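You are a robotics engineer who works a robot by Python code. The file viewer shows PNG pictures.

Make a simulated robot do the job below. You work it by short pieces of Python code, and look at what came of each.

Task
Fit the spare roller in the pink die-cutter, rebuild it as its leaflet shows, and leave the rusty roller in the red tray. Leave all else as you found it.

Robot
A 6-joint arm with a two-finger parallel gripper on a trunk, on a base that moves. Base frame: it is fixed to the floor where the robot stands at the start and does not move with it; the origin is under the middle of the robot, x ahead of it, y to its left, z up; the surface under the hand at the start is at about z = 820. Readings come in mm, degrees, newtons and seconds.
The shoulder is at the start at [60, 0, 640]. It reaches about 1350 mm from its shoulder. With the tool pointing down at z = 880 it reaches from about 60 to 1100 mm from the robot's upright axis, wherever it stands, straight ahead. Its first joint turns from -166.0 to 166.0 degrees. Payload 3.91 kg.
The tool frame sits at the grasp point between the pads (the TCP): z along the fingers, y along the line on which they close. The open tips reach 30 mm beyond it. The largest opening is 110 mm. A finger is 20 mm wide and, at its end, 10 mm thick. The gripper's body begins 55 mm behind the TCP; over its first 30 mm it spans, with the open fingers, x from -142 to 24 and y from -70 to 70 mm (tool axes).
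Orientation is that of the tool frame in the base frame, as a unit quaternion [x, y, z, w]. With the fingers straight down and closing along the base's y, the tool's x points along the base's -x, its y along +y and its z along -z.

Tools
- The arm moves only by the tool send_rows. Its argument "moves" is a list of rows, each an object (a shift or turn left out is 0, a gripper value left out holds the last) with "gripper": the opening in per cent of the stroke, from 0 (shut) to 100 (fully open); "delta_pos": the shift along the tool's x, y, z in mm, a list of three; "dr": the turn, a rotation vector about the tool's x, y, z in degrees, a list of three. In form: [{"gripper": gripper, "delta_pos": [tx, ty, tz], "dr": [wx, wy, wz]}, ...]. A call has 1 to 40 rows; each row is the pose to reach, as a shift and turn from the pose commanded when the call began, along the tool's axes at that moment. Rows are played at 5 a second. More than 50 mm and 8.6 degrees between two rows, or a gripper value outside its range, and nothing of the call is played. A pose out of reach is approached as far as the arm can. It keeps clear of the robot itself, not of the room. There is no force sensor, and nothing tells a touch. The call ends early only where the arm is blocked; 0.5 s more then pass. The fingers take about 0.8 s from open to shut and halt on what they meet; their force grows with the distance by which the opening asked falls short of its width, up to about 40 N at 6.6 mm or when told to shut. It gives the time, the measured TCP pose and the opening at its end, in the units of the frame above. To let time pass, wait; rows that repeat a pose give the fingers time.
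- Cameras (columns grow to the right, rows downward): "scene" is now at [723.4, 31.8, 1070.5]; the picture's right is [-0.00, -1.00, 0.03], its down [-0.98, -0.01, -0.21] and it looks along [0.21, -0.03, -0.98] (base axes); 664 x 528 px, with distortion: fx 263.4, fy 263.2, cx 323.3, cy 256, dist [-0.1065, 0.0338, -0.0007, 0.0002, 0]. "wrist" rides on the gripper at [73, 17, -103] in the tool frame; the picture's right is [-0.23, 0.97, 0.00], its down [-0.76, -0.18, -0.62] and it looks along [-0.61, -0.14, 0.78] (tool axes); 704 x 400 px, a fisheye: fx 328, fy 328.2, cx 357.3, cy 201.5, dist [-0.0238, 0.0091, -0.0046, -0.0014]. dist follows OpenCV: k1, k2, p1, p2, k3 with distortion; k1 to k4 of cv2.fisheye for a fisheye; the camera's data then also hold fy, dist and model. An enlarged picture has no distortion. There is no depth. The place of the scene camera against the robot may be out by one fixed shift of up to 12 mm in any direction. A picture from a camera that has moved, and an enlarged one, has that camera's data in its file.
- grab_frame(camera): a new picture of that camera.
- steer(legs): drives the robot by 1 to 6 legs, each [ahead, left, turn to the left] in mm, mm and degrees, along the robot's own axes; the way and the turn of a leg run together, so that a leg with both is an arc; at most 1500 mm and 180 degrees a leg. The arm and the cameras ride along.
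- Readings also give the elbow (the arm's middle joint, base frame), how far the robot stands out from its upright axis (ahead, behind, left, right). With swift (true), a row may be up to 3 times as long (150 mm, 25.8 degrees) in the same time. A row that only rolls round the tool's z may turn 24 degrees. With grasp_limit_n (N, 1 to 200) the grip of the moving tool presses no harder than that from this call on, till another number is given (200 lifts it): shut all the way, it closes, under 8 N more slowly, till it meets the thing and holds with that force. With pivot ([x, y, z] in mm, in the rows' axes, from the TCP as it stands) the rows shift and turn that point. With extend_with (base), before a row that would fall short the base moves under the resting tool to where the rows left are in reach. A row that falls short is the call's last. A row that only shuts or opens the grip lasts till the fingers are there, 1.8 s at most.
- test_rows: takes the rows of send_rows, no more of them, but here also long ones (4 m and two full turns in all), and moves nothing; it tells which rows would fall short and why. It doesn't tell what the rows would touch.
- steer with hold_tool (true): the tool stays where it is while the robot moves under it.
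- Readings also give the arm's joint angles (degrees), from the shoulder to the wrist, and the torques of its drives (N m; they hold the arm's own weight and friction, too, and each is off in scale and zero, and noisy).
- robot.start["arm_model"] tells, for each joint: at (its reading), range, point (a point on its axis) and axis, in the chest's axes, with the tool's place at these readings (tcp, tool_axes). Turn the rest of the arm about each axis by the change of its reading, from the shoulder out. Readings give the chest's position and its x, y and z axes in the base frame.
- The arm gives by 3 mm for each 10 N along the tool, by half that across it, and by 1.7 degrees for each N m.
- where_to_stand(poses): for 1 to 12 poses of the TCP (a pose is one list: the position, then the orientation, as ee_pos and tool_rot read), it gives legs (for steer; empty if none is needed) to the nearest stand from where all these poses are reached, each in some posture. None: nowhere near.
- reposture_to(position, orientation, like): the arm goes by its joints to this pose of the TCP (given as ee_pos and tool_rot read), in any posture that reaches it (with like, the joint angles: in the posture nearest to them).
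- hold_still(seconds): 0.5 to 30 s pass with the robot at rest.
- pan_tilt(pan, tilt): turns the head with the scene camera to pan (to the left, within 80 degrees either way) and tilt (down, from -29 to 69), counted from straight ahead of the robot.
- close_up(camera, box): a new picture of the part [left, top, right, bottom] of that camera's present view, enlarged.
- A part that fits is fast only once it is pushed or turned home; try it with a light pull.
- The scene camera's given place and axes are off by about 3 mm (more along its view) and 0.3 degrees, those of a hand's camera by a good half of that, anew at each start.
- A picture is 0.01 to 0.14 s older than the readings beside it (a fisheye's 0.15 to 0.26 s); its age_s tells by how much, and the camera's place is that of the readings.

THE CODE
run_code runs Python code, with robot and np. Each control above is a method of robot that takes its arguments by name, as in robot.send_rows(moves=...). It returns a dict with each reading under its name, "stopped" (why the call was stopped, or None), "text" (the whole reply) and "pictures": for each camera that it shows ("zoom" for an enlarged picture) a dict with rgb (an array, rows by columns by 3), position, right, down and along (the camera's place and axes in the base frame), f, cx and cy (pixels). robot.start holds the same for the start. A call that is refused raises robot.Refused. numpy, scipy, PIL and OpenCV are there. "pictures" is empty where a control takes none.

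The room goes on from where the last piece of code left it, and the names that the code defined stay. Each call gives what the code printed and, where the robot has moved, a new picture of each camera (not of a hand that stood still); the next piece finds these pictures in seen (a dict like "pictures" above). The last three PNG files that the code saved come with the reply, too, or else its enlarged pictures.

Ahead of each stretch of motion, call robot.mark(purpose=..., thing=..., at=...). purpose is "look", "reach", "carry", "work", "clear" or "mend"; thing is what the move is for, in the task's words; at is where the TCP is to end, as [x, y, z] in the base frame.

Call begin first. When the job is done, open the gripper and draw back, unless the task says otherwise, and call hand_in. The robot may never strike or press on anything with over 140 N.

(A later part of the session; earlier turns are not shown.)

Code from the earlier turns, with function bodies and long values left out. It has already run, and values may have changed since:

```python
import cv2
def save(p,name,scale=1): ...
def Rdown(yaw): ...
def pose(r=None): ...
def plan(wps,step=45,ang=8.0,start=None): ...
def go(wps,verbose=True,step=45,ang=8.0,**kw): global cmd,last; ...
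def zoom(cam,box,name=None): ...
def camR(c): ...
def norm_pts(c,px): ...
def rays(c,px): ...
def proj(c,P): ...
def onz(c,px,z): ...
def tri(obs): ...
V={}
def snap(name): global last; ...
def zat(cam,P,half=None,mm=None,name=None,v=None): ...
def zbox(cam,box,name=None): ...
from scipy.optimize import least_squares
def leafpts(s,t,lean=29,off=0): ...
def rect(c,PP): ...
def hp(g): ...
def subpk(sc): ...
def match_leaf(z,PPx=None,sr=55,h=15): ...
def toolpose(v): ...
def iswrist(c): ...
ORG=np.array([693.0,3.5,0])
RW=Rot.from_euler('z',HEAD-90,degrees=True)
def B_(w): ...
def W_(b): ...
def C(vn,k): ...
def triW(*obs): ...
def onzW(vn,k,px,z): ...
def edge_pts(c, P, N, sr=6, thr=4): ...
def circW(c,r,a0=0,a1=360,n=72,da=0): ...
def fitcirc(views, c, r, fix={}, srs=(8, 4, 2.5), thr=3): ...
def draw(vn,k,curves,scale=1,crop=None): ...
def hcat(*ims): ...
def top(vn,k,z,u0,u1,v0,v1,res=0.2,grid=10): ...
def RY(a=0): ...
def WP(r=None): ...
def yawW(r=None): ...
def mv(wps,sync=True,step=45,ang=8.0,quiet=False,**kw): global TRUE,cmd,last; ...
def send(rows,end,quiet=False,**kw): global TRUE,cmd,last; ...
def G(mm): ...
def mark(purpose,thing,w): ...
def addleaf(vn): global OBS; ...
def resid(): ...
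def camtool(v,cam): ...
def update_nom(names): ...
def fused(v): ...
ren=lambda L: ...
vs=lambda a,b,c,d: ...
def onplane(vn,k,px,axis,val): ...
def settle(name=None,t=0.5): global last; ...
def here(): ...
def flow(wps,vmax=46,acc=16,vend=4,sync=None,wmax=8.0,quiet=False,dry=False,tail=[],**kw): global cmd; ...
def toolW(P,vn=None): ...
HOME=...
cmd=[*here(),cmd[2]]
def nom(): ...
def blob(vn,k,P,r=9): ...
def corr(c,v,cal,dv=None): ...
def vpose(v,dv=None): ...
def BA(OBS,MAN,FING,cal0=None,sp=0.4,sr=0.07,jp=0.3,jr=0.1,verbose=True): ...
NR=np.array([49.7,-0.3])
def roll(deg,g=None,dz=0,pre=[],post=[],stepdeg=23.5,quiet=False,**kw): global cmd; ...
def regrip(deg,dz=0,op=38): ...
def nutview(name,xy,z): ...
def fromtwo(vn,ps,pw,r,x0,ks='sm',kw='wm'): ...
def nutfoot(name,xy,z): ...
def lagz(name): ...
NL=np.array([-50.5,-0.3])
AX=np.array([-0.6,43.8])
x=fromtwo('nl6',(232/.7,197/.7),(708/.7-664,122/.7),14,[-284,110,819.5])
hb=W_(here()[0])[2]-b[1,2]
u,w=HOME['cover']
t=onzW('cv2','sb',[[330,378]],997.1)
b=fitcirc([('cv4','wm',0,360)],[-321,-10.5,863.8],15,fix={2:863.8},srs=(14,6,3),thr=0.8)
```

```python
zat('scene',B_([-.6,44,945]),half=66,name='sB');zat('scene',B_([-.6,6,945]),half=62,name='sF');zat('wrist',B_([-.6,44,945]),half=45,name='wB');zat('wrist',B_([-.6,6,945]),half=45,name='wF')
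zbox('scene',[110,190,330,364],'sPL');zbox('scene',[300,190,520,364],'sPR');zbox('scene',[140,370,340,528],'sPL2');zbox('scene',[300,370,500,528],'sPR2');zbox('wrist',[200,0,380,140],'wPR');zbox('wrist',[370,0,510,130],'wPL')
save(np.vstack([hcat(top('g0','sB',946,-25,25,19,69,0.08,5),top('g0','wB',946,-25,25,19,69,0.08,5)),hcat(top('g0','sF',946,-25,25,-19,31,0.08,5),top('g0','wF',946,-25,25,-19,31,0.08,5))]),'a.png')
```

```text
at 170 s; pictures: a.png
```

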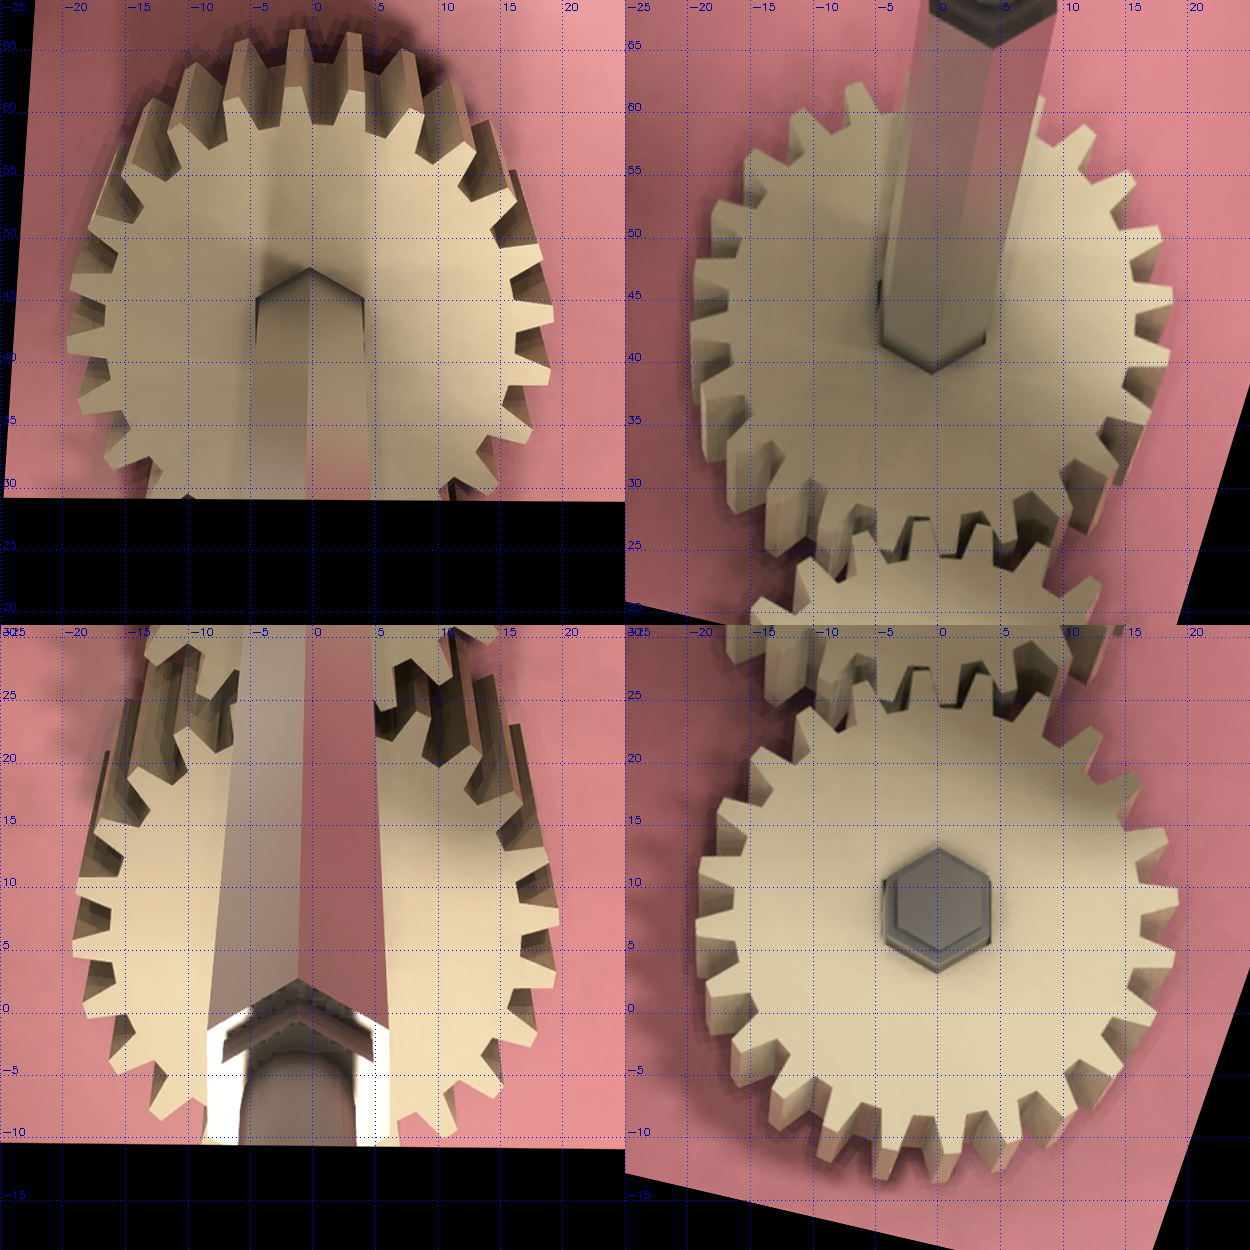

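```python
def polypts(Pl,n=3,closed=True,f0=0.2):
    Pl=np.array(Pl,float);A=Pl if closed else Pl[:-1];Bq=np.roll(Pl,-1,0) if closed else Pl[1:]
    t=np.linspace(f0,1-f0,n)[None,:,None];P=(A[:,None]*(1-t)+Bq[:,None]*t).reshape(-1,3)
    T=np.repeat((Bq-A)/np.linalg.norm(Bq-A,axis=1,keepdims=True),n,0);return P,P+T*0.1
def gearpoly(x,ro=19.25,ri=16.15,wt=0.68,wr=1.33):
    L=[]
    for i in range(25):
        a=np.radians(x[3]+i*14.4);c,s=np.cos(a),np.sin(a)
        for r,t in((ri,-wr),(ro,-wt),(ro,wt),(ri,wr)): L.append([x[0]+r*c-t*s,x[1]+r*s+t*c,x[2]])
    return np.array(L)
def hexpoly(x,af=8.0):
    a=np.radians(x[3]+30+60*np.arange(6));r=af/2/np.cos(np.pi/6);return np.c_[x[0]+r*np.cos(a),x[1]+r*np.sin(a),np.full(6,x[2])]
def closed(P): return B_(np.vstack([P,P[:1]]))
def fitshape(views,fun,x0,free,srs=(8,4,2.5),thr=3,n=3,verbose=True,cl=True,mask=None):
    x=np.array(x0,float)
    for sr in srs:
        D=[]
        for vn,k in views:
            cc=C(vn,k);P,T=polypts(fun(x),n,cl);e,nn,ok=edge_pts(cc,B_(P),B_(T),sr,thr)
            if mask is not None: ok&=mask(k,P,x)
            D.append((cc,e,nn,ok))
        def f(y):
            xx=x.copy();xx[free]+=y;P=B_(polypts(fun(xx),n,cl)[0])
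            return np.concatenate([(((proj(cc,P)-e)*nn).sum(1))[ok] for cc,e,nn,ok in D])
        s=least_squares(f,np.zeros(len(free)),loss='cauchy',f_scale=0.8,jac=lambda y:np.array([(f(y+d*0.01)-f(y-d*0.01))/0.02 for d in np.eye(len(free))]).T);x[free]+=s.x
    if verbose: print('shape',x,'med px',round(float(np.median(np.abs(s.fun))),2),'n',len(s.fun))
    return x
gB=fitshape([('g0','sB'),('g0','wB')],gearpoly,[-0.3,43.5,947.2,3.5],[0,1,2,3])
gF=fitshape([('g0','sF'),('g0','wF')],gearpoly,[0,7.8,947.2,3.5],[0,1,2,3])
save(hcat(draw('g0','sB',[closed(gearpoly(gB)),closed(hexpoly([*gB[:3],0],8.5))]),draw('g0','wF',[closed(gearpoly(gF)),closed(hexpoly([*gF[:3],0],8.5))])),'a.png')
save(np.vstack([hcat(top('g0','sPL',929,-90,0,-40,95,0.25),top('g0','sPR',929,0,90,-40,95,0.25),top('g0','sPL2',929,-90,0,-40,95,0.25),top('g0','sPR2',929,0,90,-40,95,0.25)),hcat(top('g0','wPL',929,-90,0,-40,95,0.25),top('g0','wPR',929,0,90,-40,95,0.25),top('g0','wrist',929,-90,90,-40,95,0.25))]),'b.png')
```

```text
shape [ -0.17  43.44 947.07   3.41] med px 0.59 n 137
shape [  0.21   7.86 947.2    3.63] med px 0.61 n 158
at 170 s; pictures: a.png, b.png
```

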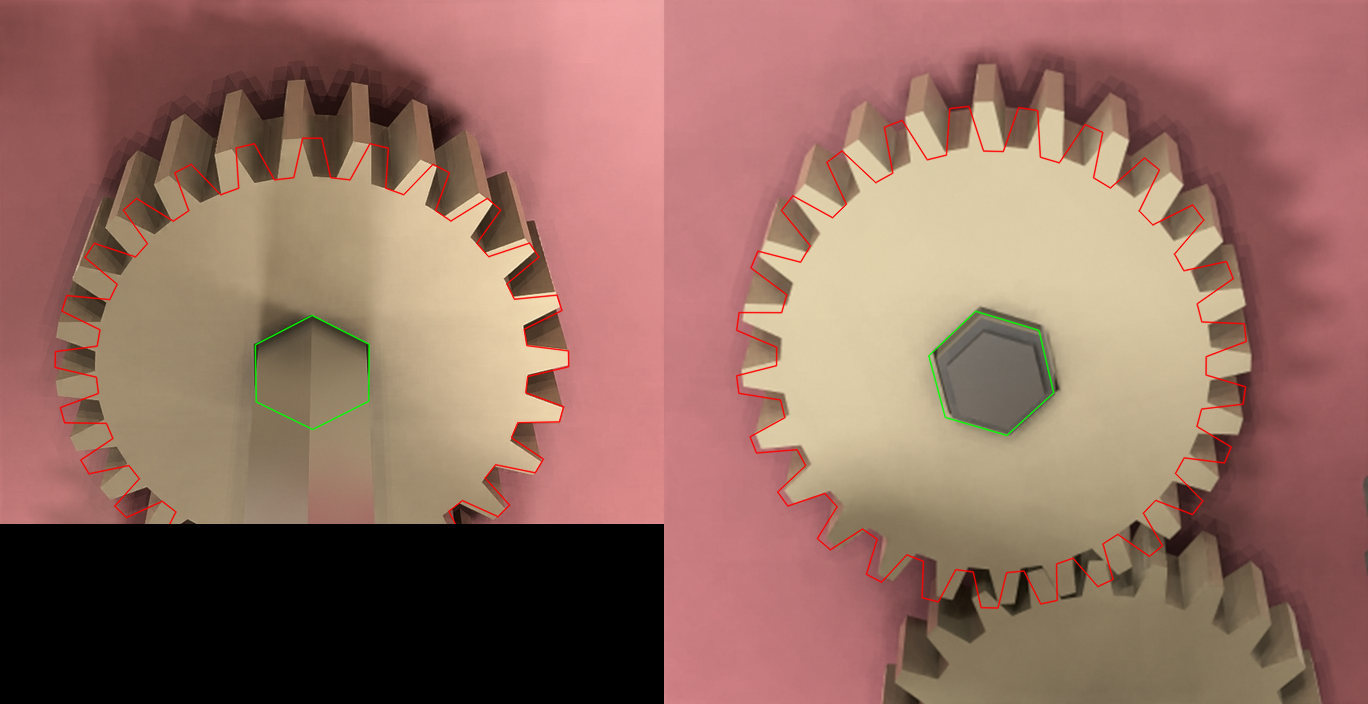

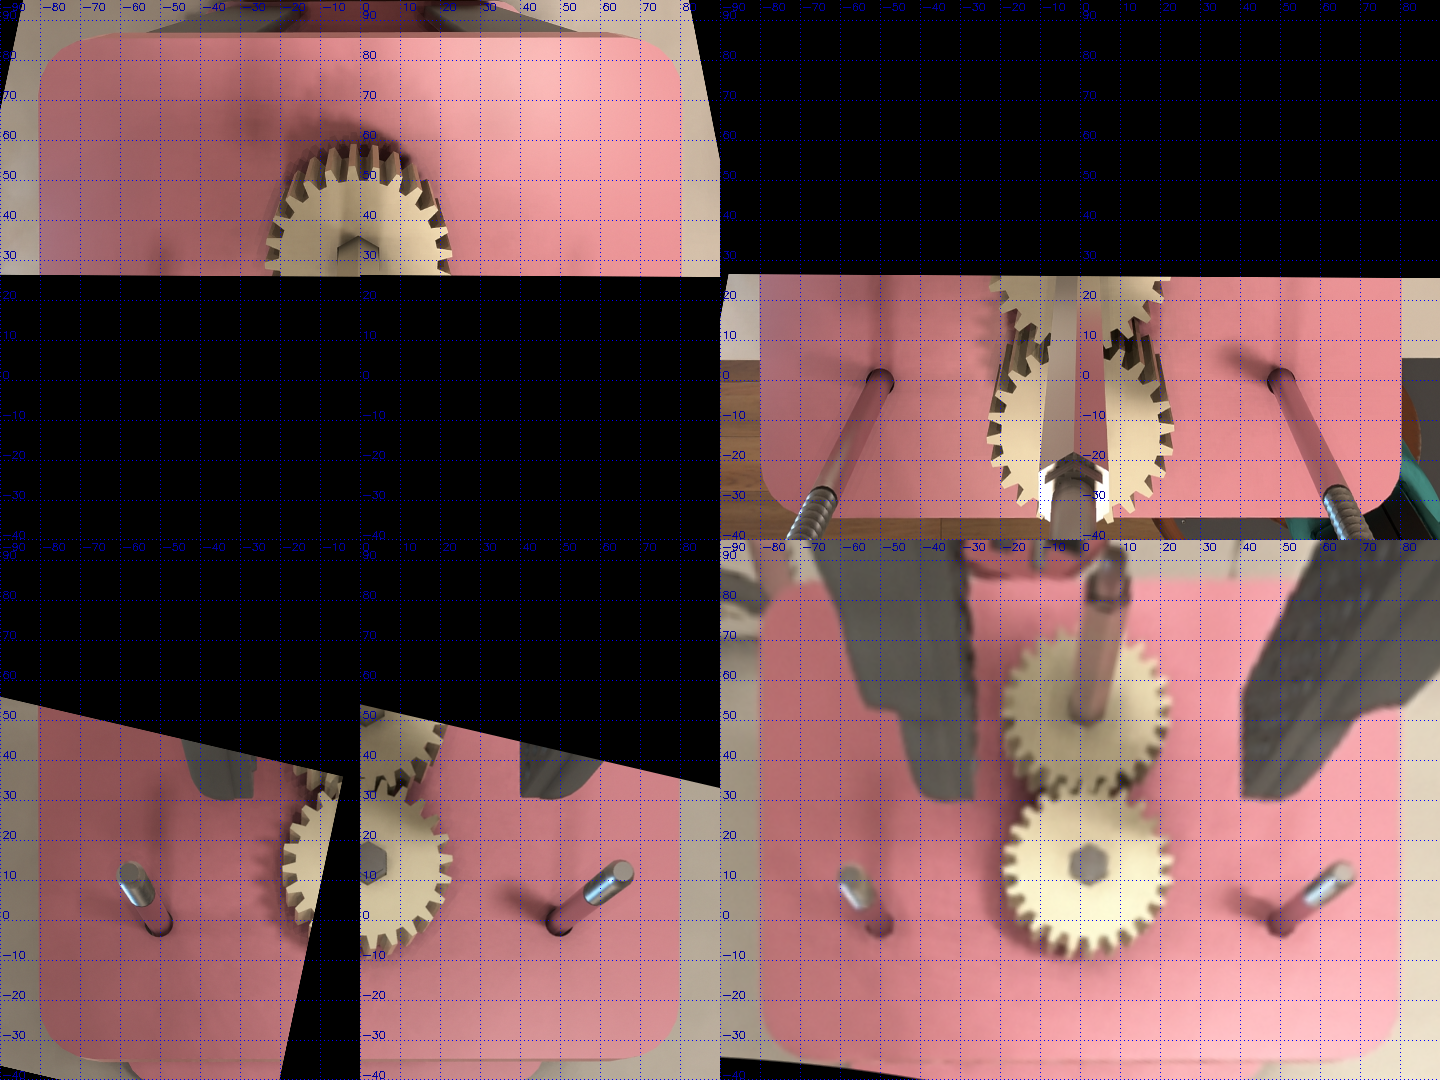

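```python
def gearpoly(x,ro=19.25,ri=16.15,wt=0.68,wr=1.36):
    L=[]
    for i in range(24):
        a=np.radians(x[3]+i*15);c,s=np.cos(a),np.sin(a)
        for r,t in((ri,-wr),(ro,-wt),(ro,wt),(ri,wr)): L.append([x[0]+r*c-t*s,x[1]+r*s+t*c,x[2]])
    return np.array(L)
gB=fitshape([('g0','sB'),('g0','wB')],gearpoly,[-0.3,43.5,947.2,3.5],[0,1,2,3])
gF=fitshape([('g0','sF'),('g0','wF')],gearpoly,[0,7.8,947.2,3.5],[0,1,2,3])
gb=fitshape([('g0','sB')],gearpoly,[*gB[:2],937,gB[3]],[2],mask=lambda k,P,x:(P[:,1]>x[1]+15)&(np.hypot(P[:,0]-x[0],P[:,1]-x[1])>19),srs=(12,5))
save(hcat(draw('g0','sB',[closed(gearpoly(gB)),closed(gearpoly(gb))]),draw('g0','wF',[closed(gearpoly(gF)),closed(hexpoly([*gF[:3],0],8.5))])),'a.png')
```

```text
shape [ -0.24  43.39 946.96   3.79] med px 0.64 n 304
shape [ -0.17   7.72 946.96   3.68] med px 0.46 n 358
shape [ -0.24  43.39 936.77   3.79] med px 0.01 n 15
at 170 s; pictures: a.png
```

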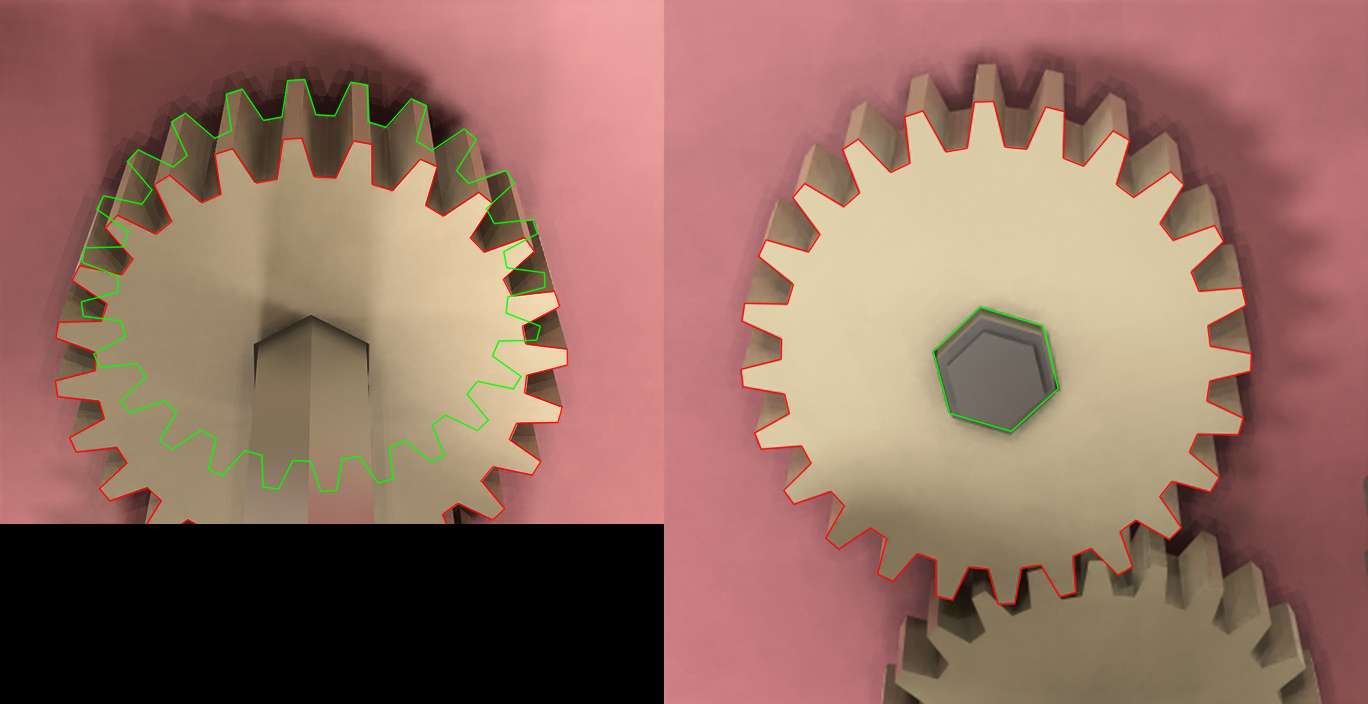

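```python
FX=np.array([-0.3,7.9]);AX=np.array([-0.4,43.7])
mark('reach','front gear',[*FX,968])
flow([{'w':[*FX,995],'a':-3.75,'g':G(47)},{'w':[*FX,968.5]}],sync=nom(),vmax=22,vend=2)
settle('g1');zat('wrist',B_([*FX,945]),half=60,name='wF')
x=fitshape([('g1','wF')],gearpoly,[*FX,947,3.7],[0,1,3],srs=(14,6,3));print(toolW(x[:3],'g1'))
save(draw('g1','wF',[closed(gearpoly(x))]),'a.png',0.7)
```

```text
t 170.9 W [  0.3    8.68 968.8 ] yaw -3.77 err [0.6  0.78 0.3 ] rerr [-0.08 -0.14 -0.02] lag [ 1.   -0.12  0.  ] open 46.0 
   J [0.0, 4.2, 0.0, 96.0, -0.1, 79.8, 34.5] T [0.28, -30.08, -0.24, -20.71, -0.15, -0.22, -0.14]
g1 settled W [  0.05   7.54 968.61] yaw -3.77 tooldir [   0.25   -0.09 -100.  ] lag [ 0.75 -1.26 -0.19] open 46.0
shape [ -0.43   7.81 947.     3.67] med px 0.47 n 272
[-0.25  0.55 21.61]
at 171 s; pictures: scene, wrist, a.png
```

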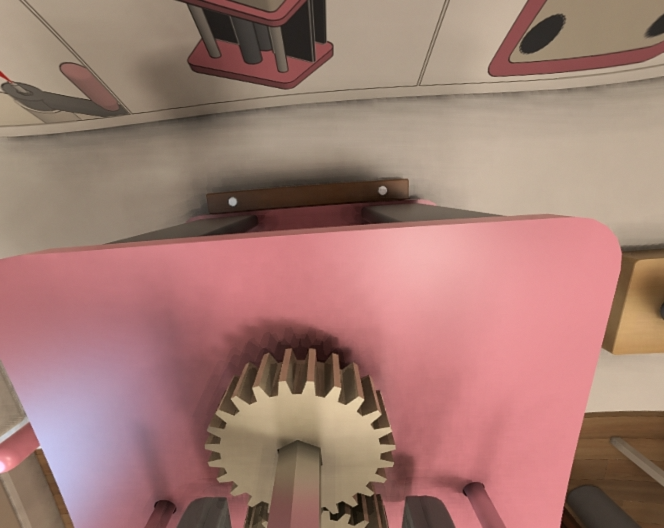

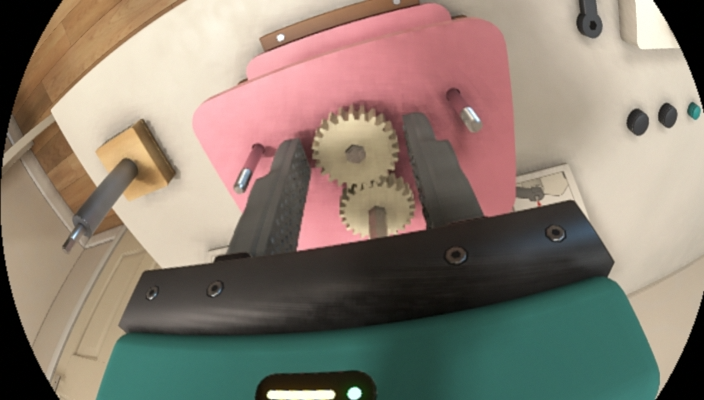

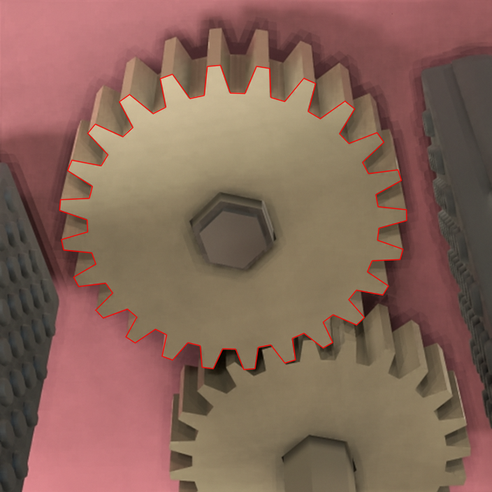

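```python
mark('work','front gear',[*FX,1000])
mv([{'g':0}],sync=False)
flow([{'w':[*FX,982],'v':6},{'w':[*FX,1005]}],vmax=20)
settle('g2');zat('wrist',W_(0*ORG)*0+B_([*FX,983]),half=60,name='wF');zat('scene',B_([*FX,940]),half=70,name='sm')
x=fitshape([('g2','wF')],gearpoly,[*W_(here()[0])[:2],W_(here()[0])[2]-21.6,3.7],[0,1,3],srs=(14,6,3));print(toolW(x[:3],'g2'))
save(hcat(V['g2']['z']['sm']['rgb'],draw('g2','wF',[closed(gearpoly(x))])),'a.png',0.7)
```

```text
t 172.1 W [ -0.28   8.68 968.5 ] yaw -3.77 err [0.02 0.78 0.  ] rerr [-0.08 -0.14 -0.02] lag [ 0.42 -0.12 -0.3 ] open 34.0 
   J [0.0, 4.2, 0.0, 96.0, -0.1, 79.8, 34.5] T [-0.67, -29.72, -0.1, -20.95, -0.11, -0.14, -0.07]
t 173.6 W [  -0.78    7.57 1004.9 ] yaw -3.77 err [-0.48 -0.33 -0.1 ] rerr [-0.08 -0.14 -0.02] lag [-0.08 -1.23 -0.4 ] open 34.0 
   J [0.0, 4.0, 0.0, 92.4, -0.1, 83.6, 34.6] T [-0.4, -29.97, -0.13, -21.22, -0.02, -0.09, -0.1]
g2 settled W [  -0.39    7.52 1005.15] yaw -3.76 tooldir [   0.28   -0.21 -100.  ] lag [ 0.31 -1.28 -0.15] open 34.0
shape [ -0.35   8.   983.55   3.68] med px 0.5 n 248
[-0.52  0.06 21.6 ]
at 174 s; pictures: scene, wrist, a.png
```

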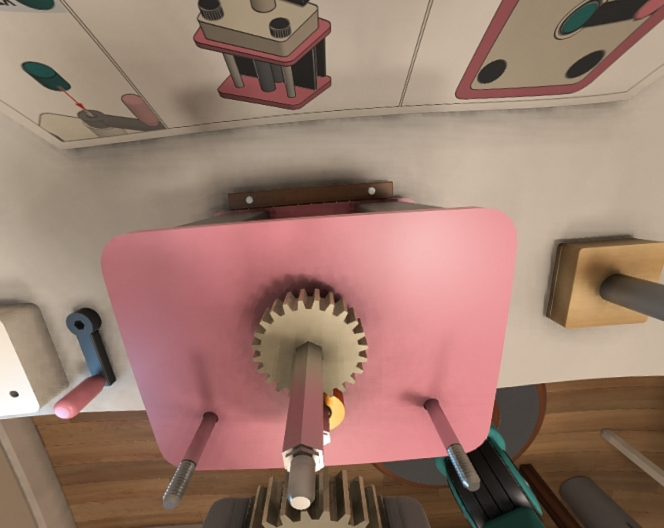

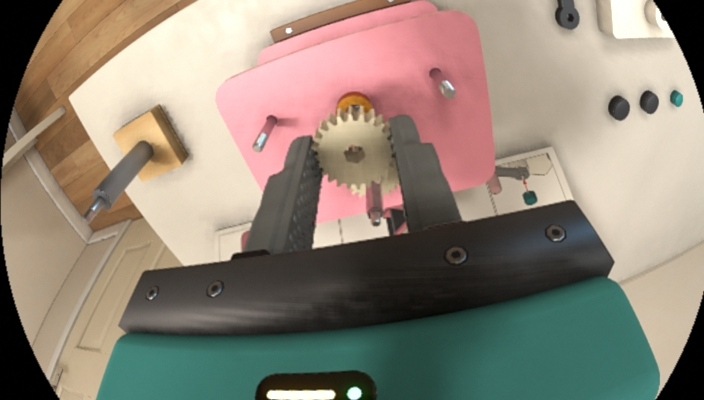

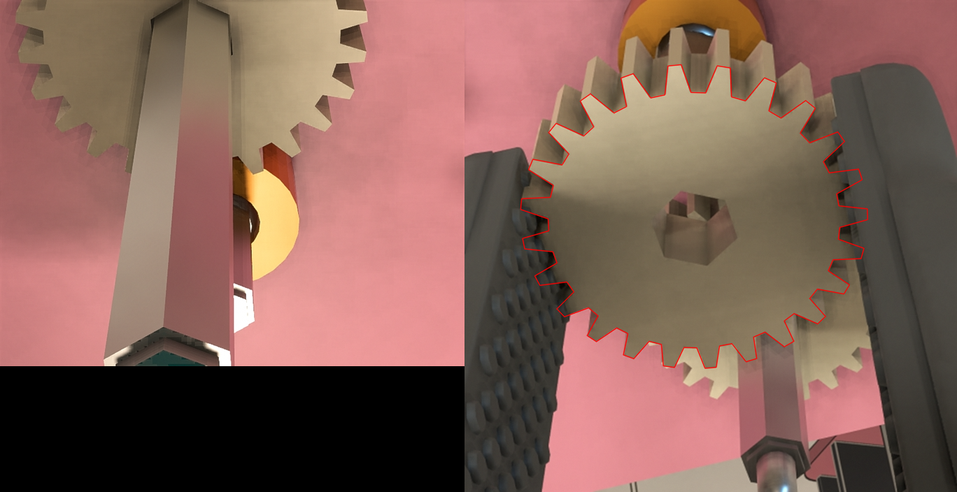

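```python
def put(name,thing,zt,a,op,via):
    u,w=HOME[name]
    mark('carry',thing,[u,w,zt])
    flow(via+[{'w':[u+10,w-2,930]},{'w':[u,w,880],'a':a},{'w':[u,w,zt],'v':16}],sync=nom(),vend=2)
    mark('clear',thing,[u,w,890])
    mv([{'g':G(op)}],sync=False,quiet=True)
    settle('p_'+name)
put('gearF','front gear',850.6,-3.75,47,[{'w':[-3,6,1025]},{'w':[-150,20,1030]}])
zat('wrist',B_([*HOME['gearF'],829]),half=60,name='wF')
x=fitshape([('p_gearF','wF')],gearpoly,[*W_(here()[0])[:2]+[0,.4],829.8,3.7],[0,1,3],srs=(14,6,3));HOME['gearF']=tuple(x[:2])
save(draw('p_gearF','wF',[closed(gearpoly(x))]),'a.png',0.6)
u,w=HOME['gearF']
mark('reach','rear gear',[*AX,968])
flow([{'w':[u,w,885]},{'w':[-230,52,1010]},{'w':[-60,45,1050]},{'w':[*AX,1040]},{'w':[*AX,1000]},{'w':[*AX,968.5],'v':20}],sync=nom(),vend=2)
settle('g3');zat('wrist',B_([*AX,945]),half=60,name='wB');zat('wrist',B_([*FX,940]),half=40,name='wF')
x=fitshape([('g3','wB')],gearpoly,[*AX,947,3.7],[0,1,3],srs=(14,6,3));print(toolW(x[:3],'g3'))
save(hcat(draw('g3','wB',[closed(gearpoly(x))]),V['g3']['z']['wF']['rgb']),'b.png',0.8)
```

```text
t 178.3 W [-406.27   61.45  851.7 ] yaw -3.77 err [-1.27 -0.55  1.1 ] rerr [-0.08 -0.14 -0.02] lag [-0.87 -1.45  0.8 ] open 34.0 
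   J [-19.8, 37.2, 0.0, 60.0, 0.0, 82.7, 54.3] T [0.6, -62.95, -0.11, -20.52, -0.17, -0.09, -0.16]
p_gearF settled W [-405.68   62.13  851.34] yaw -3.80 tooldir [   0.25   -0.08 -100.  ] lag [-0.28 -0.77  0.44] open 47.0
shape [-405.47   62.08  829.8     3.73] med px 0.59 n 282
t 183.6 W [  0.81  43.78 969.7 ] yaw -3.77 err [1.21 0.08 1.2 ] rerr [-0.08 -0.14 -0.02] lag [ 1.61 -0.82  0.9 ] open 47.0 
   J [1.6, 7.2, 0.0, 92.3, 0.0, 80.4, 32.9] T [-0.73, -33.16, -0.31, -20.83, -0.07, -0.24, -0.06]
g3 settled W [ -0.2   43.84 968.81] yaw -3.78 tooldir [   0.14   -0.21 -100.  ] lag [ 0.6  -0.76  0.01] open 47.0
shape [ -0.26  43.63 947.     4.01] med px 0.52 n 248
[ 0.17  0.08 21.81]
at 184 s; pictures: scene, wrist, a.png, b.png
```

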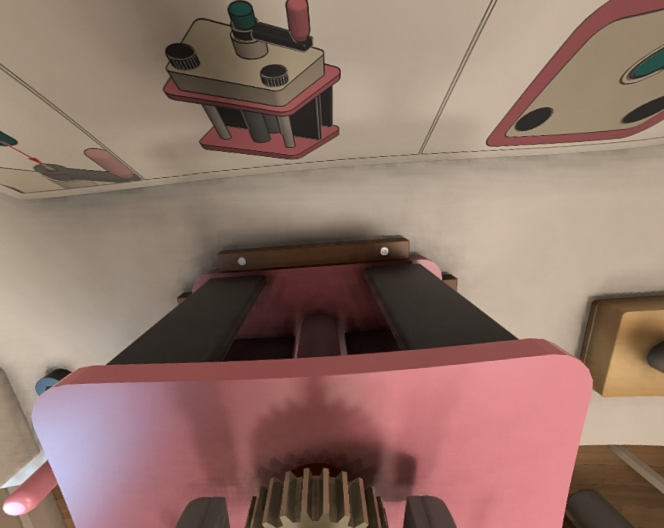

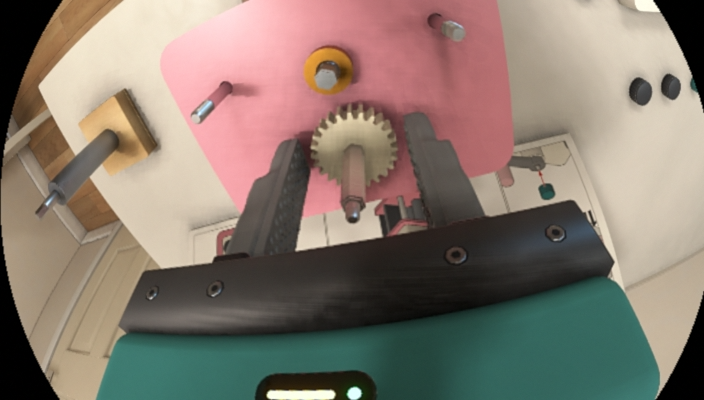

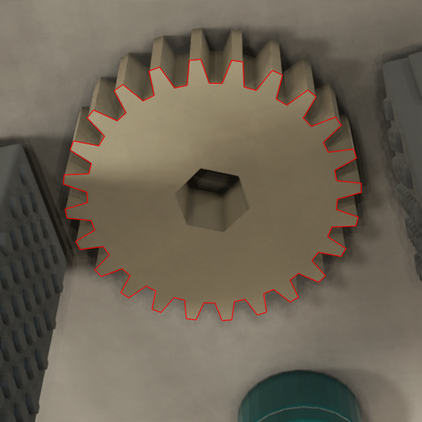

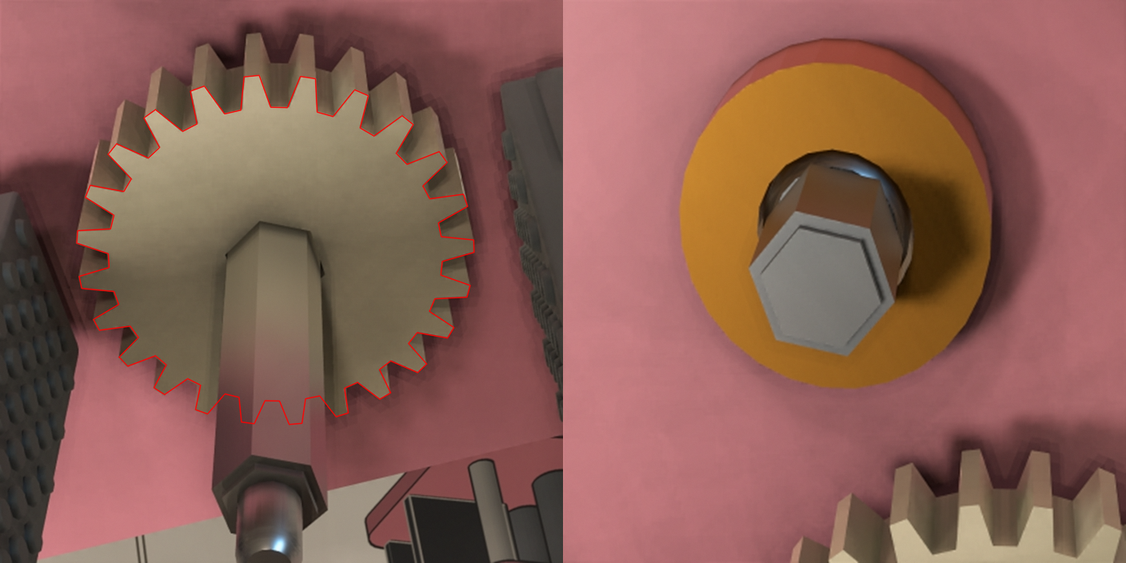

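```python
bF=fitcirc([('g3','wF',0,360)],[*FX,937],11,fix={2:936.8},srs=(20,8,3))
bh=fitcirc([('g3','wF',200,340)],[*FX,937],5.3,fix={2:936.8,0:bF[0],1:bF[1]},srs=(10,5,3))
mark('work','rear gear',[*AX,1035])
mv([{'g':0}],sync=False,quiet=True)
flow([{'w':[*AX,980],'v':7},{'w':[*AX,1018],'v':12},{'w':[*AX,1040]}],vmax=20)
settle('g4');zat('wrist',B_([*AX,1018]),half=60,name='wB');zat('scene',B_([-.4,30,940]),half=62,name='sm')
save(hcat(V['g4']['z']['sm']['rgb'],V['g4']['z']['wB']['rgb']),'a.png',0.8)
```

```text
circle [  0.28   7.82 936.8   10.47] med res px 0.27 n 71
circle [  0.28   7.82 936.8    5.26] med res px 0.27 n 72
t 186.8 W [  -1.07   44.99 1040.5 ] yaw -3.77 err [-0.67  1.29  0.5 ] rerr [-0.08 -0.14 -0.02] lag [-0.27  0.39  0.2 ] open 33.9 
   J [1.6, 7.1, 0.0, 85.0, 0.0, 87.9, 33.0] T [-0.45, -33.31, -0.25, -21.03, -0.09, -0.08, -0.07]
g4 settled W [  -0.64   44.36 1040.54] yaw -3.80 tooldir [   0.16   -0.27 -100.  ] lag [ 0.16 -0.24  0.24] open 33.9
at 187 s; pictures: scene, wrist, a.png
```

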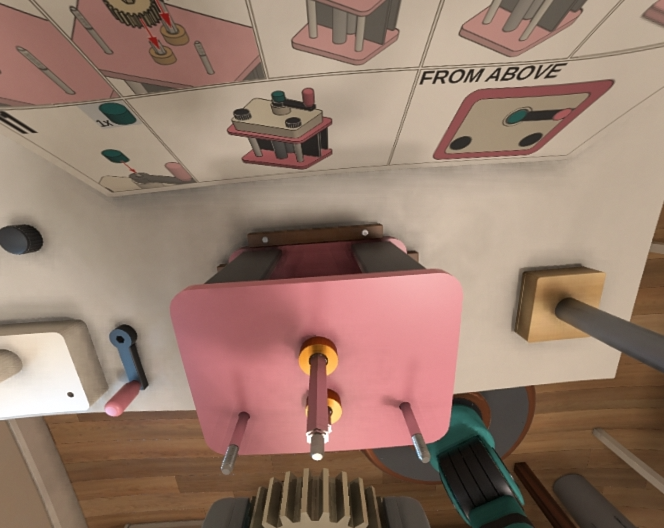

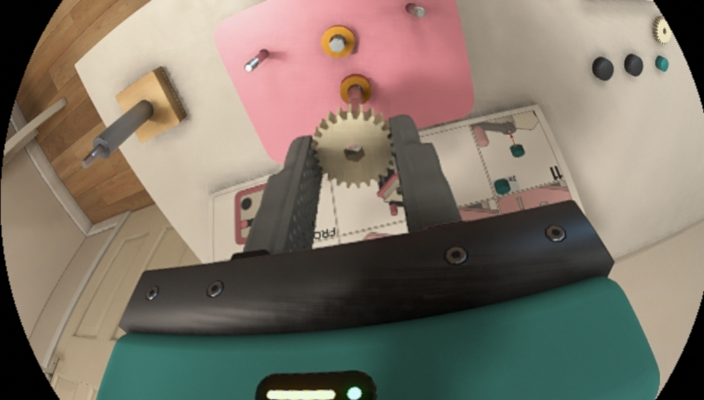

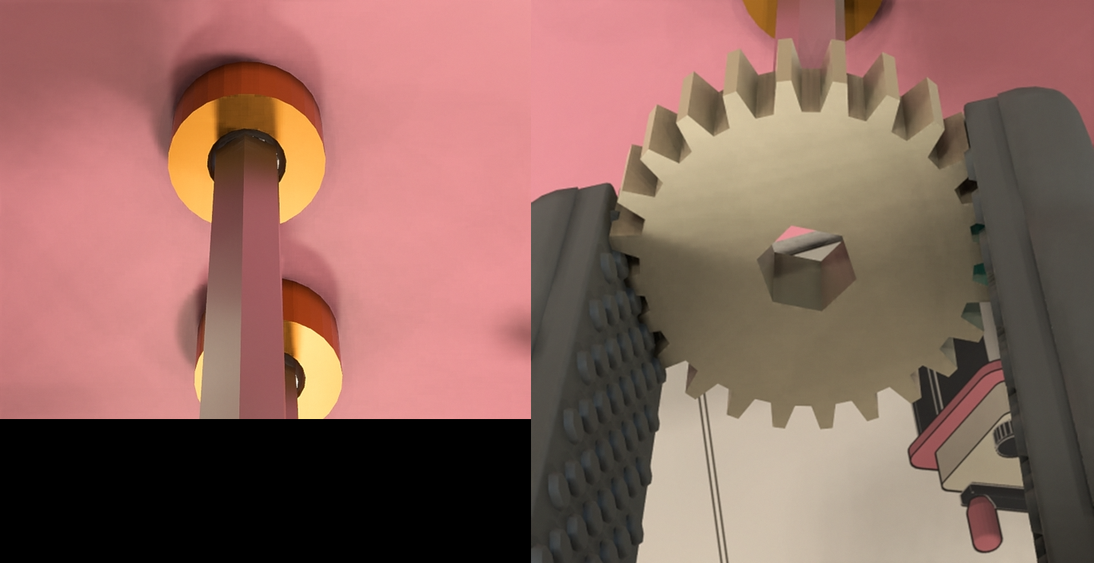

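```python
x=fitshape([('g4','wB')],gearpoly,[*W_(here()[0])[:2],W_(here()[0])[2]-21.7,3.7],[0,1,3],srs=(14,6,3));print(toolW(x[:3],'g4'))
put('gearB','rear gear',850.8,-3.75,47,[{'w':[-25,45,1046]},{'w':[-170,52,1030]}])
zat('wrist',B_([*HOME['gearB'],829]),half=60,name='wF')
x=fitshape([('p_gearB','wF')],gearpoly,[*W_(here()[0])[:2],829.8,3.7],[0,1,3],srs=(14,6,3));HOME['gearB']=tuple(x[:2])
u,w=HOME['gearB']
mark('reach','front bushing',[*FX,960.5])
flow([{'w':[u,w,885]},{'w':[-220,40,1005]},{'w':[-60,10,1035],'a':0,'g':G(33)},{'w':[*FX,1020]},{'w':[*FX,990]},{'w':[*FX,960.8],'v':18}],sync=nom(),vend=2)
settle('b1');zat('wrist',B_([*FX,937]),half=45,name='wm');zat('scene',B_([*FX,932]),half=80,name='sm')
x=fitcirc([('b1','wm',0,360)],[*FX,936.8],10.5,fix={2:936.8},srs=(14,6,3));print(toolW(x[:3],'b1'))
save(hcat(V['b1']['z']['sm']['rgb'],draw('b1','wm',[circW(x[:3],x[3])])),'a.png',0.8)
```

```text
shape [  -0.71   44.07 1018.84    3.93] med px 0.51 n 247
[ 0.24  0.09 21.7 ]
t 191.1 W [-340.2    61.12  852.3 ] yaw -3.88 err [-0.2  -0.88  1.5 ] rerr [-0.11 -0.03 -0.13] lag [ 0.2  -1.78  1.2 ] open 33.9 
   J [-17.1, 31.5, 0.0, 69.6, 0.1, 78.7, 51.7] T [0.57, -58.22, -0.09, -20.56, -0.12, -0.18, -0.14]
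p_gearB settled W [-341.06   62.15  851.34] yaw -3.82 tooldir [   0.09   -0.15 -100.  ] lag [-0.66 -0.75  0.24] open 47.0
shape [-340.8    61.78  829.8     3.82] med px 0.51 n 284
t 196.3 W [ -1.22   8.7  961.6 ] yaw -0.07 err [-0.92  0.8   0.8 ] rerr [-0.08 -0.14 -0.07] lag [-0.52 -0.1   0.5 ] open 32.7 
   J [0.1, 4.3, 0.0, 96.6, 0.0, 79.1, 30.7] T [-0.8, -30.27, -0.24, -20.78, -0.02, -0.23, -0.07]
b1 settled W [ -0.52   8.05 960.81] yaw -0.06 tooldir [   0.16   -0.2  -100.  ] lag [ 0.18 -0.75 -0.29] open 32.7
circle [ -0.66   8.02 936.8   10.5 ] med res px 0.27 n 66
[-0.02  0.18 24.01]
at 197 s; pictures: scene, wrist, a.png
```

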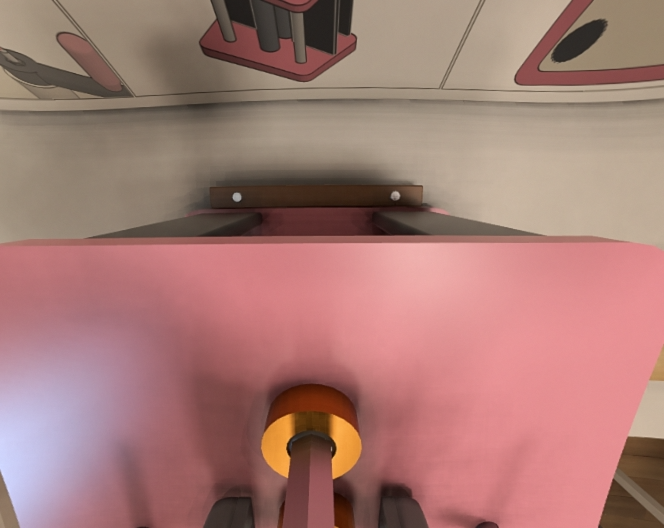

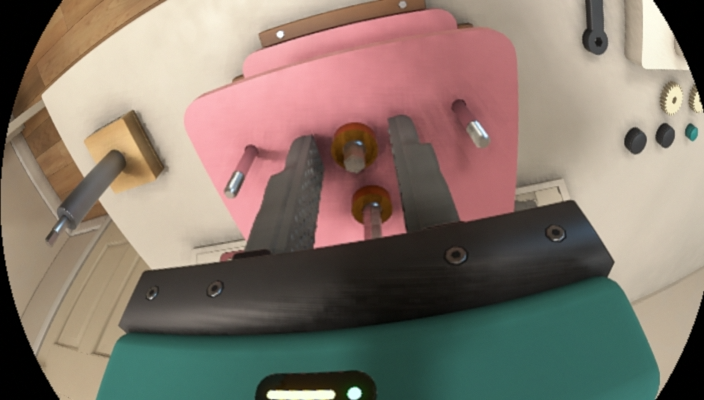

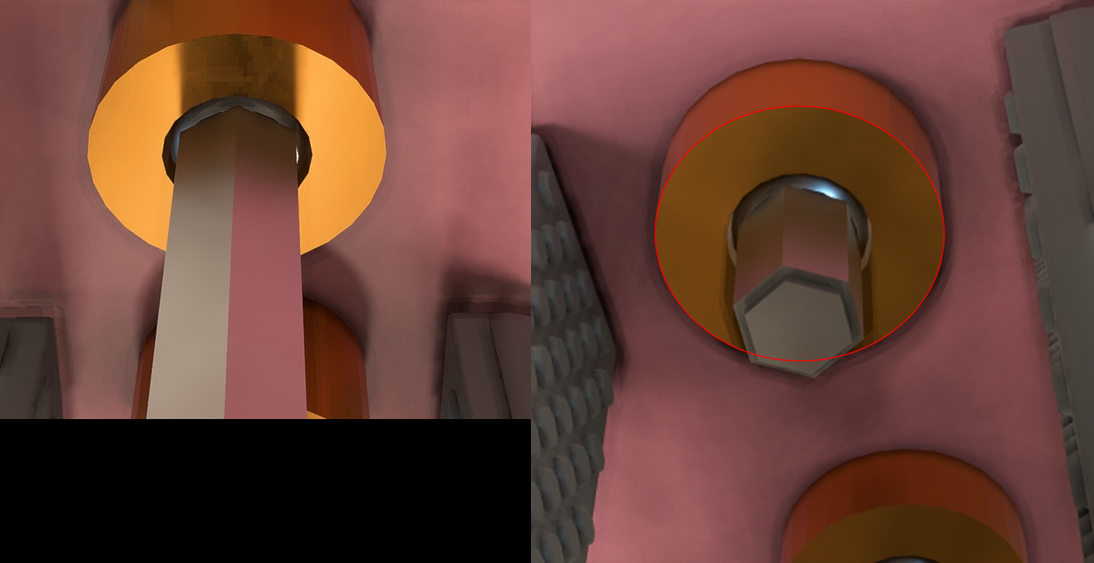

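```python
mark('work','front bushing',[*FX,1000])
mv([{'g':0}],sync=False,quiet=True)
flow([{'w':[*FX,972],'v':6},{'w':[*FX,990],'v':10},{'w':[*FX,1003]}],vmax=20)
settle('b2');p=W_(here()[0]);zat('wrist',B_(p+[0,0,-28]),half=45,name='wm');zbox('scene',[236,401,396,528],'sm');zat('wrist',B_([*FX,935]),half=36,name='wF')
save(hcat(V['b2']['z']['sm']['rgb'],V['b2']['z']['wm']['rgb'],V['b2']['z']['wF']['rgb']),'a.png',0.75)
```

```text
t 199.5 W [   0.13    7.41 1002.7 ] yaw -0.07 err [ 0.43 -0.49 -0.3 ] rerr [ 0.25 -0.05 -0.07] lag [ 0.83 -1.39 -0.6 ] open 19.5 
   J [-0.1, 3.8, 0.0, 92.9, -0.3, 83.0, 30.9] T [0.1, -30.38, -0.08, -21.38, -0.03, -0.12, -0.14]
b2 settled W [   0.35    7.32 1003.21] yaw -0.10 tooldir [   0.11    0.5  -100.  ] lag [ 1.05 -1.48 -0.09] open 19.5
at 200 s; pictures: scene, wrist, a.png
```

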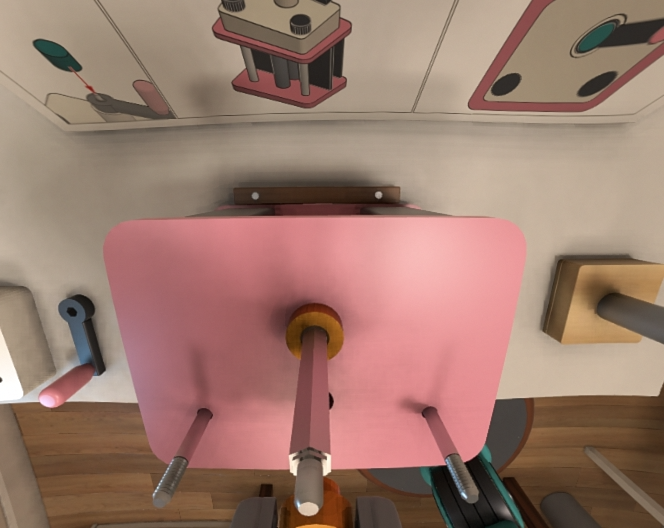

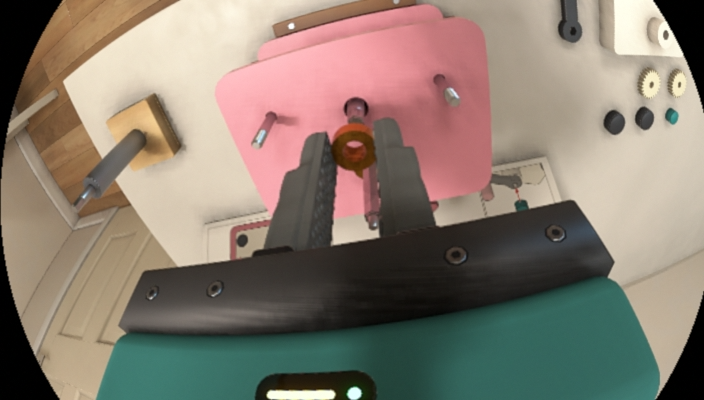

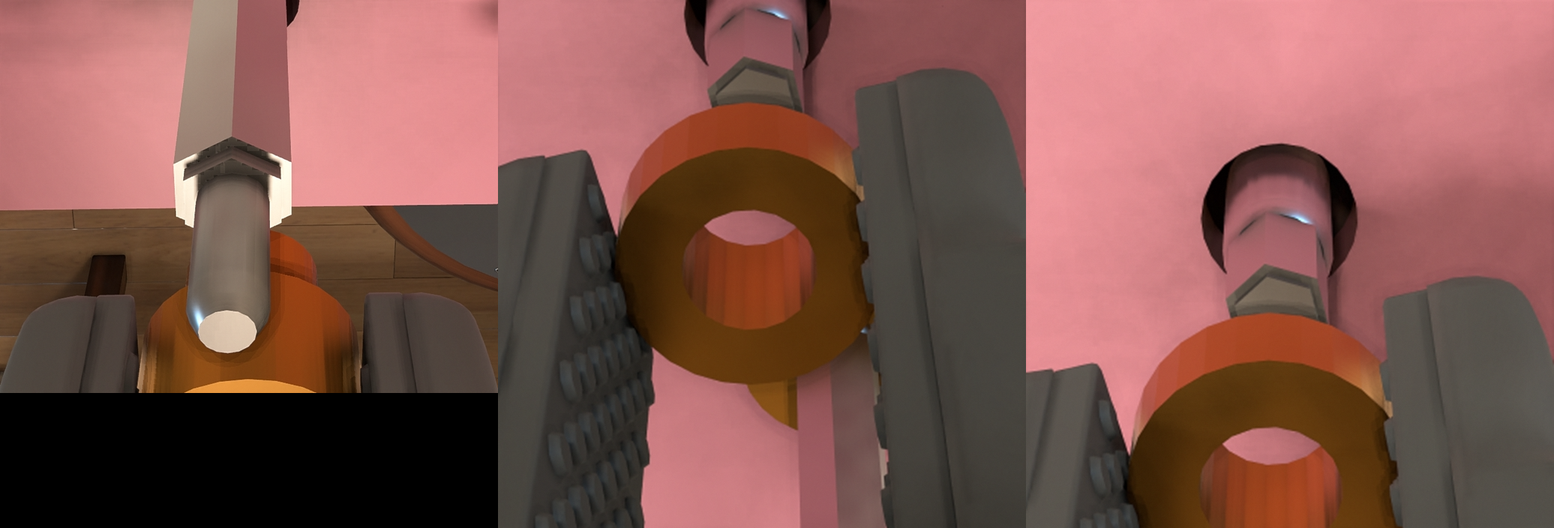

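```python
x=fitcirc([('b2','wm',0,360)],p+[0,0,-24],10.5,fix={2:p[2]-24,3:10.5},srs=(14,6,3));print(toolW(x[:3],'b2'))
d=RW.inv().apply(here()[1].apply([0,0,1]))
for L in(14,15,16,17,18):
    a=proj(C('b2','wm'),circW(x[:3]+d*L,5.25));print(L,a[:,1].max(),245/.75,proj(C('b2','sm'),circW(x[:3]+d*L,7))[:,1].min())
hole=fitcirc([('b2','wF',180,360)],[*FX,929],7.2,fix={2:929},srs=(14,6,3))
```

```text
circle [  0.36   7.9  979.21  10.5 ] med res px 0.28 n 57
[-0.46  0.02 24.  ]
14 323.7489220068707 326.6666666666667 288.3281253435779
15 316.19369876901465 326.6666666666667 274.5265978871265
16 308.71225117894676 326.6666666666667 261.0825884874463
17 301.30350387446197 326.6666666666667 247.98238292333406
18 293.9664022917657 326.6666666666667 235.21295954593108
circle [ -0.21   8.03 929.     7.26] med res px 0.24 n 72
at 200 s; pictures: none, as the robot has not moved
```

```python
put('bushF','front bushing',857.0,0,33,[{'w':[-3,6,1022]},{'w':[-150,25,1025]}])
zat('wrist',B_([*HOME['bushF'],832]),half=45,name='wm');zbox('scene',[236,401,396,528],'sm')
x=fitcirc([('p_bushF','wm',0,360),('p_bushF','sm',50,130)],[*W_(here()[0])[:2],833.7],10.5,fix={3:10.5},srs=(14,6,3));HOME['bushF']=tuple(x[:2])
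save(hcat(draw('p_bushF','sm',[circW(x[:3],x[3])]),draw('p_bushF','wm',[circW(x[:3],x[3])])),'a.png',0.7)
u,w=HOME['bushF']
mark('reach','rear bushing',[*AX,960.5])
flow([{'w':[u,w,890]},{'w':[-210,52,1005]},{'w':[-60,45,1050]},{'w':[*AX,1040]},{'w':[*AX,1000]},{'w':[*AX,960.8],'v':20}],sync=nom(),vend=2)
settle('b3');zat('wrist',B_([*AX,937]),half=45,name='wm')
x=fitcirc([('b3','wm',150,390)],[*AX,936.8],10.5,fix={2:936.8},srs=(14,6,3));print(toolW(x[:3],'b3'))
save(draw('b3','wm',[circW(x[:3],x[3])]),'b.png',0.6)
```

```text
t 203.6 W [-284.68   61.71  856.9 ] yaw -0.07 err [-0.68 -0.29 -0.1 ] rerr [ 0.14 -0.08 -0.07] lag [-0.28 -1.19 -0.4 ] open 19.5 
   J [-14.7, 27.0, 0.0, 76.2, -0.2, 76.4, 45.6] T [0.49, -54.25, -0.17, -20.56, -0.11, -0.12, -0.16]
p_bushF settled W [-284.21   62.32  857.75] yaw -0.12 tooldir [   0.14    0.35 -100.  ] lag [ 0.19 -0.58  0.45] open 32.8
circle [-284.     62.32  833.63   10.5 ] med res px 0.47 n 142
t 208.4 W [  0.59  44.35 961.7 ] yaw -0.07 err [0.99 0.65 0.9 ] rerr [ 0.14 -0.08 -0.07] lag [ 1.39 -0.25  0.6 ] open 32.8 
   J [1.6, 7.1, 0.0, 93.2, -0.1, 79.4, 29.3] T [-0.76, -33.37, -0.25, -20.69, -0.08, -0.25, -0.06]
b3 settled W [ -0.74  42.35 961.88] yaw -0.09 tooldir [   0.09    0.36 -100.  ] lag [ 0.06 -2.25  0.78] open 32.8
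circle [ -1.13  42.87 936.8   10.56] med res px 0.27 n 70
[-0.44  0.42 25.09]
at 209 s; pictures: scene, wrist, a.png, b.png
```

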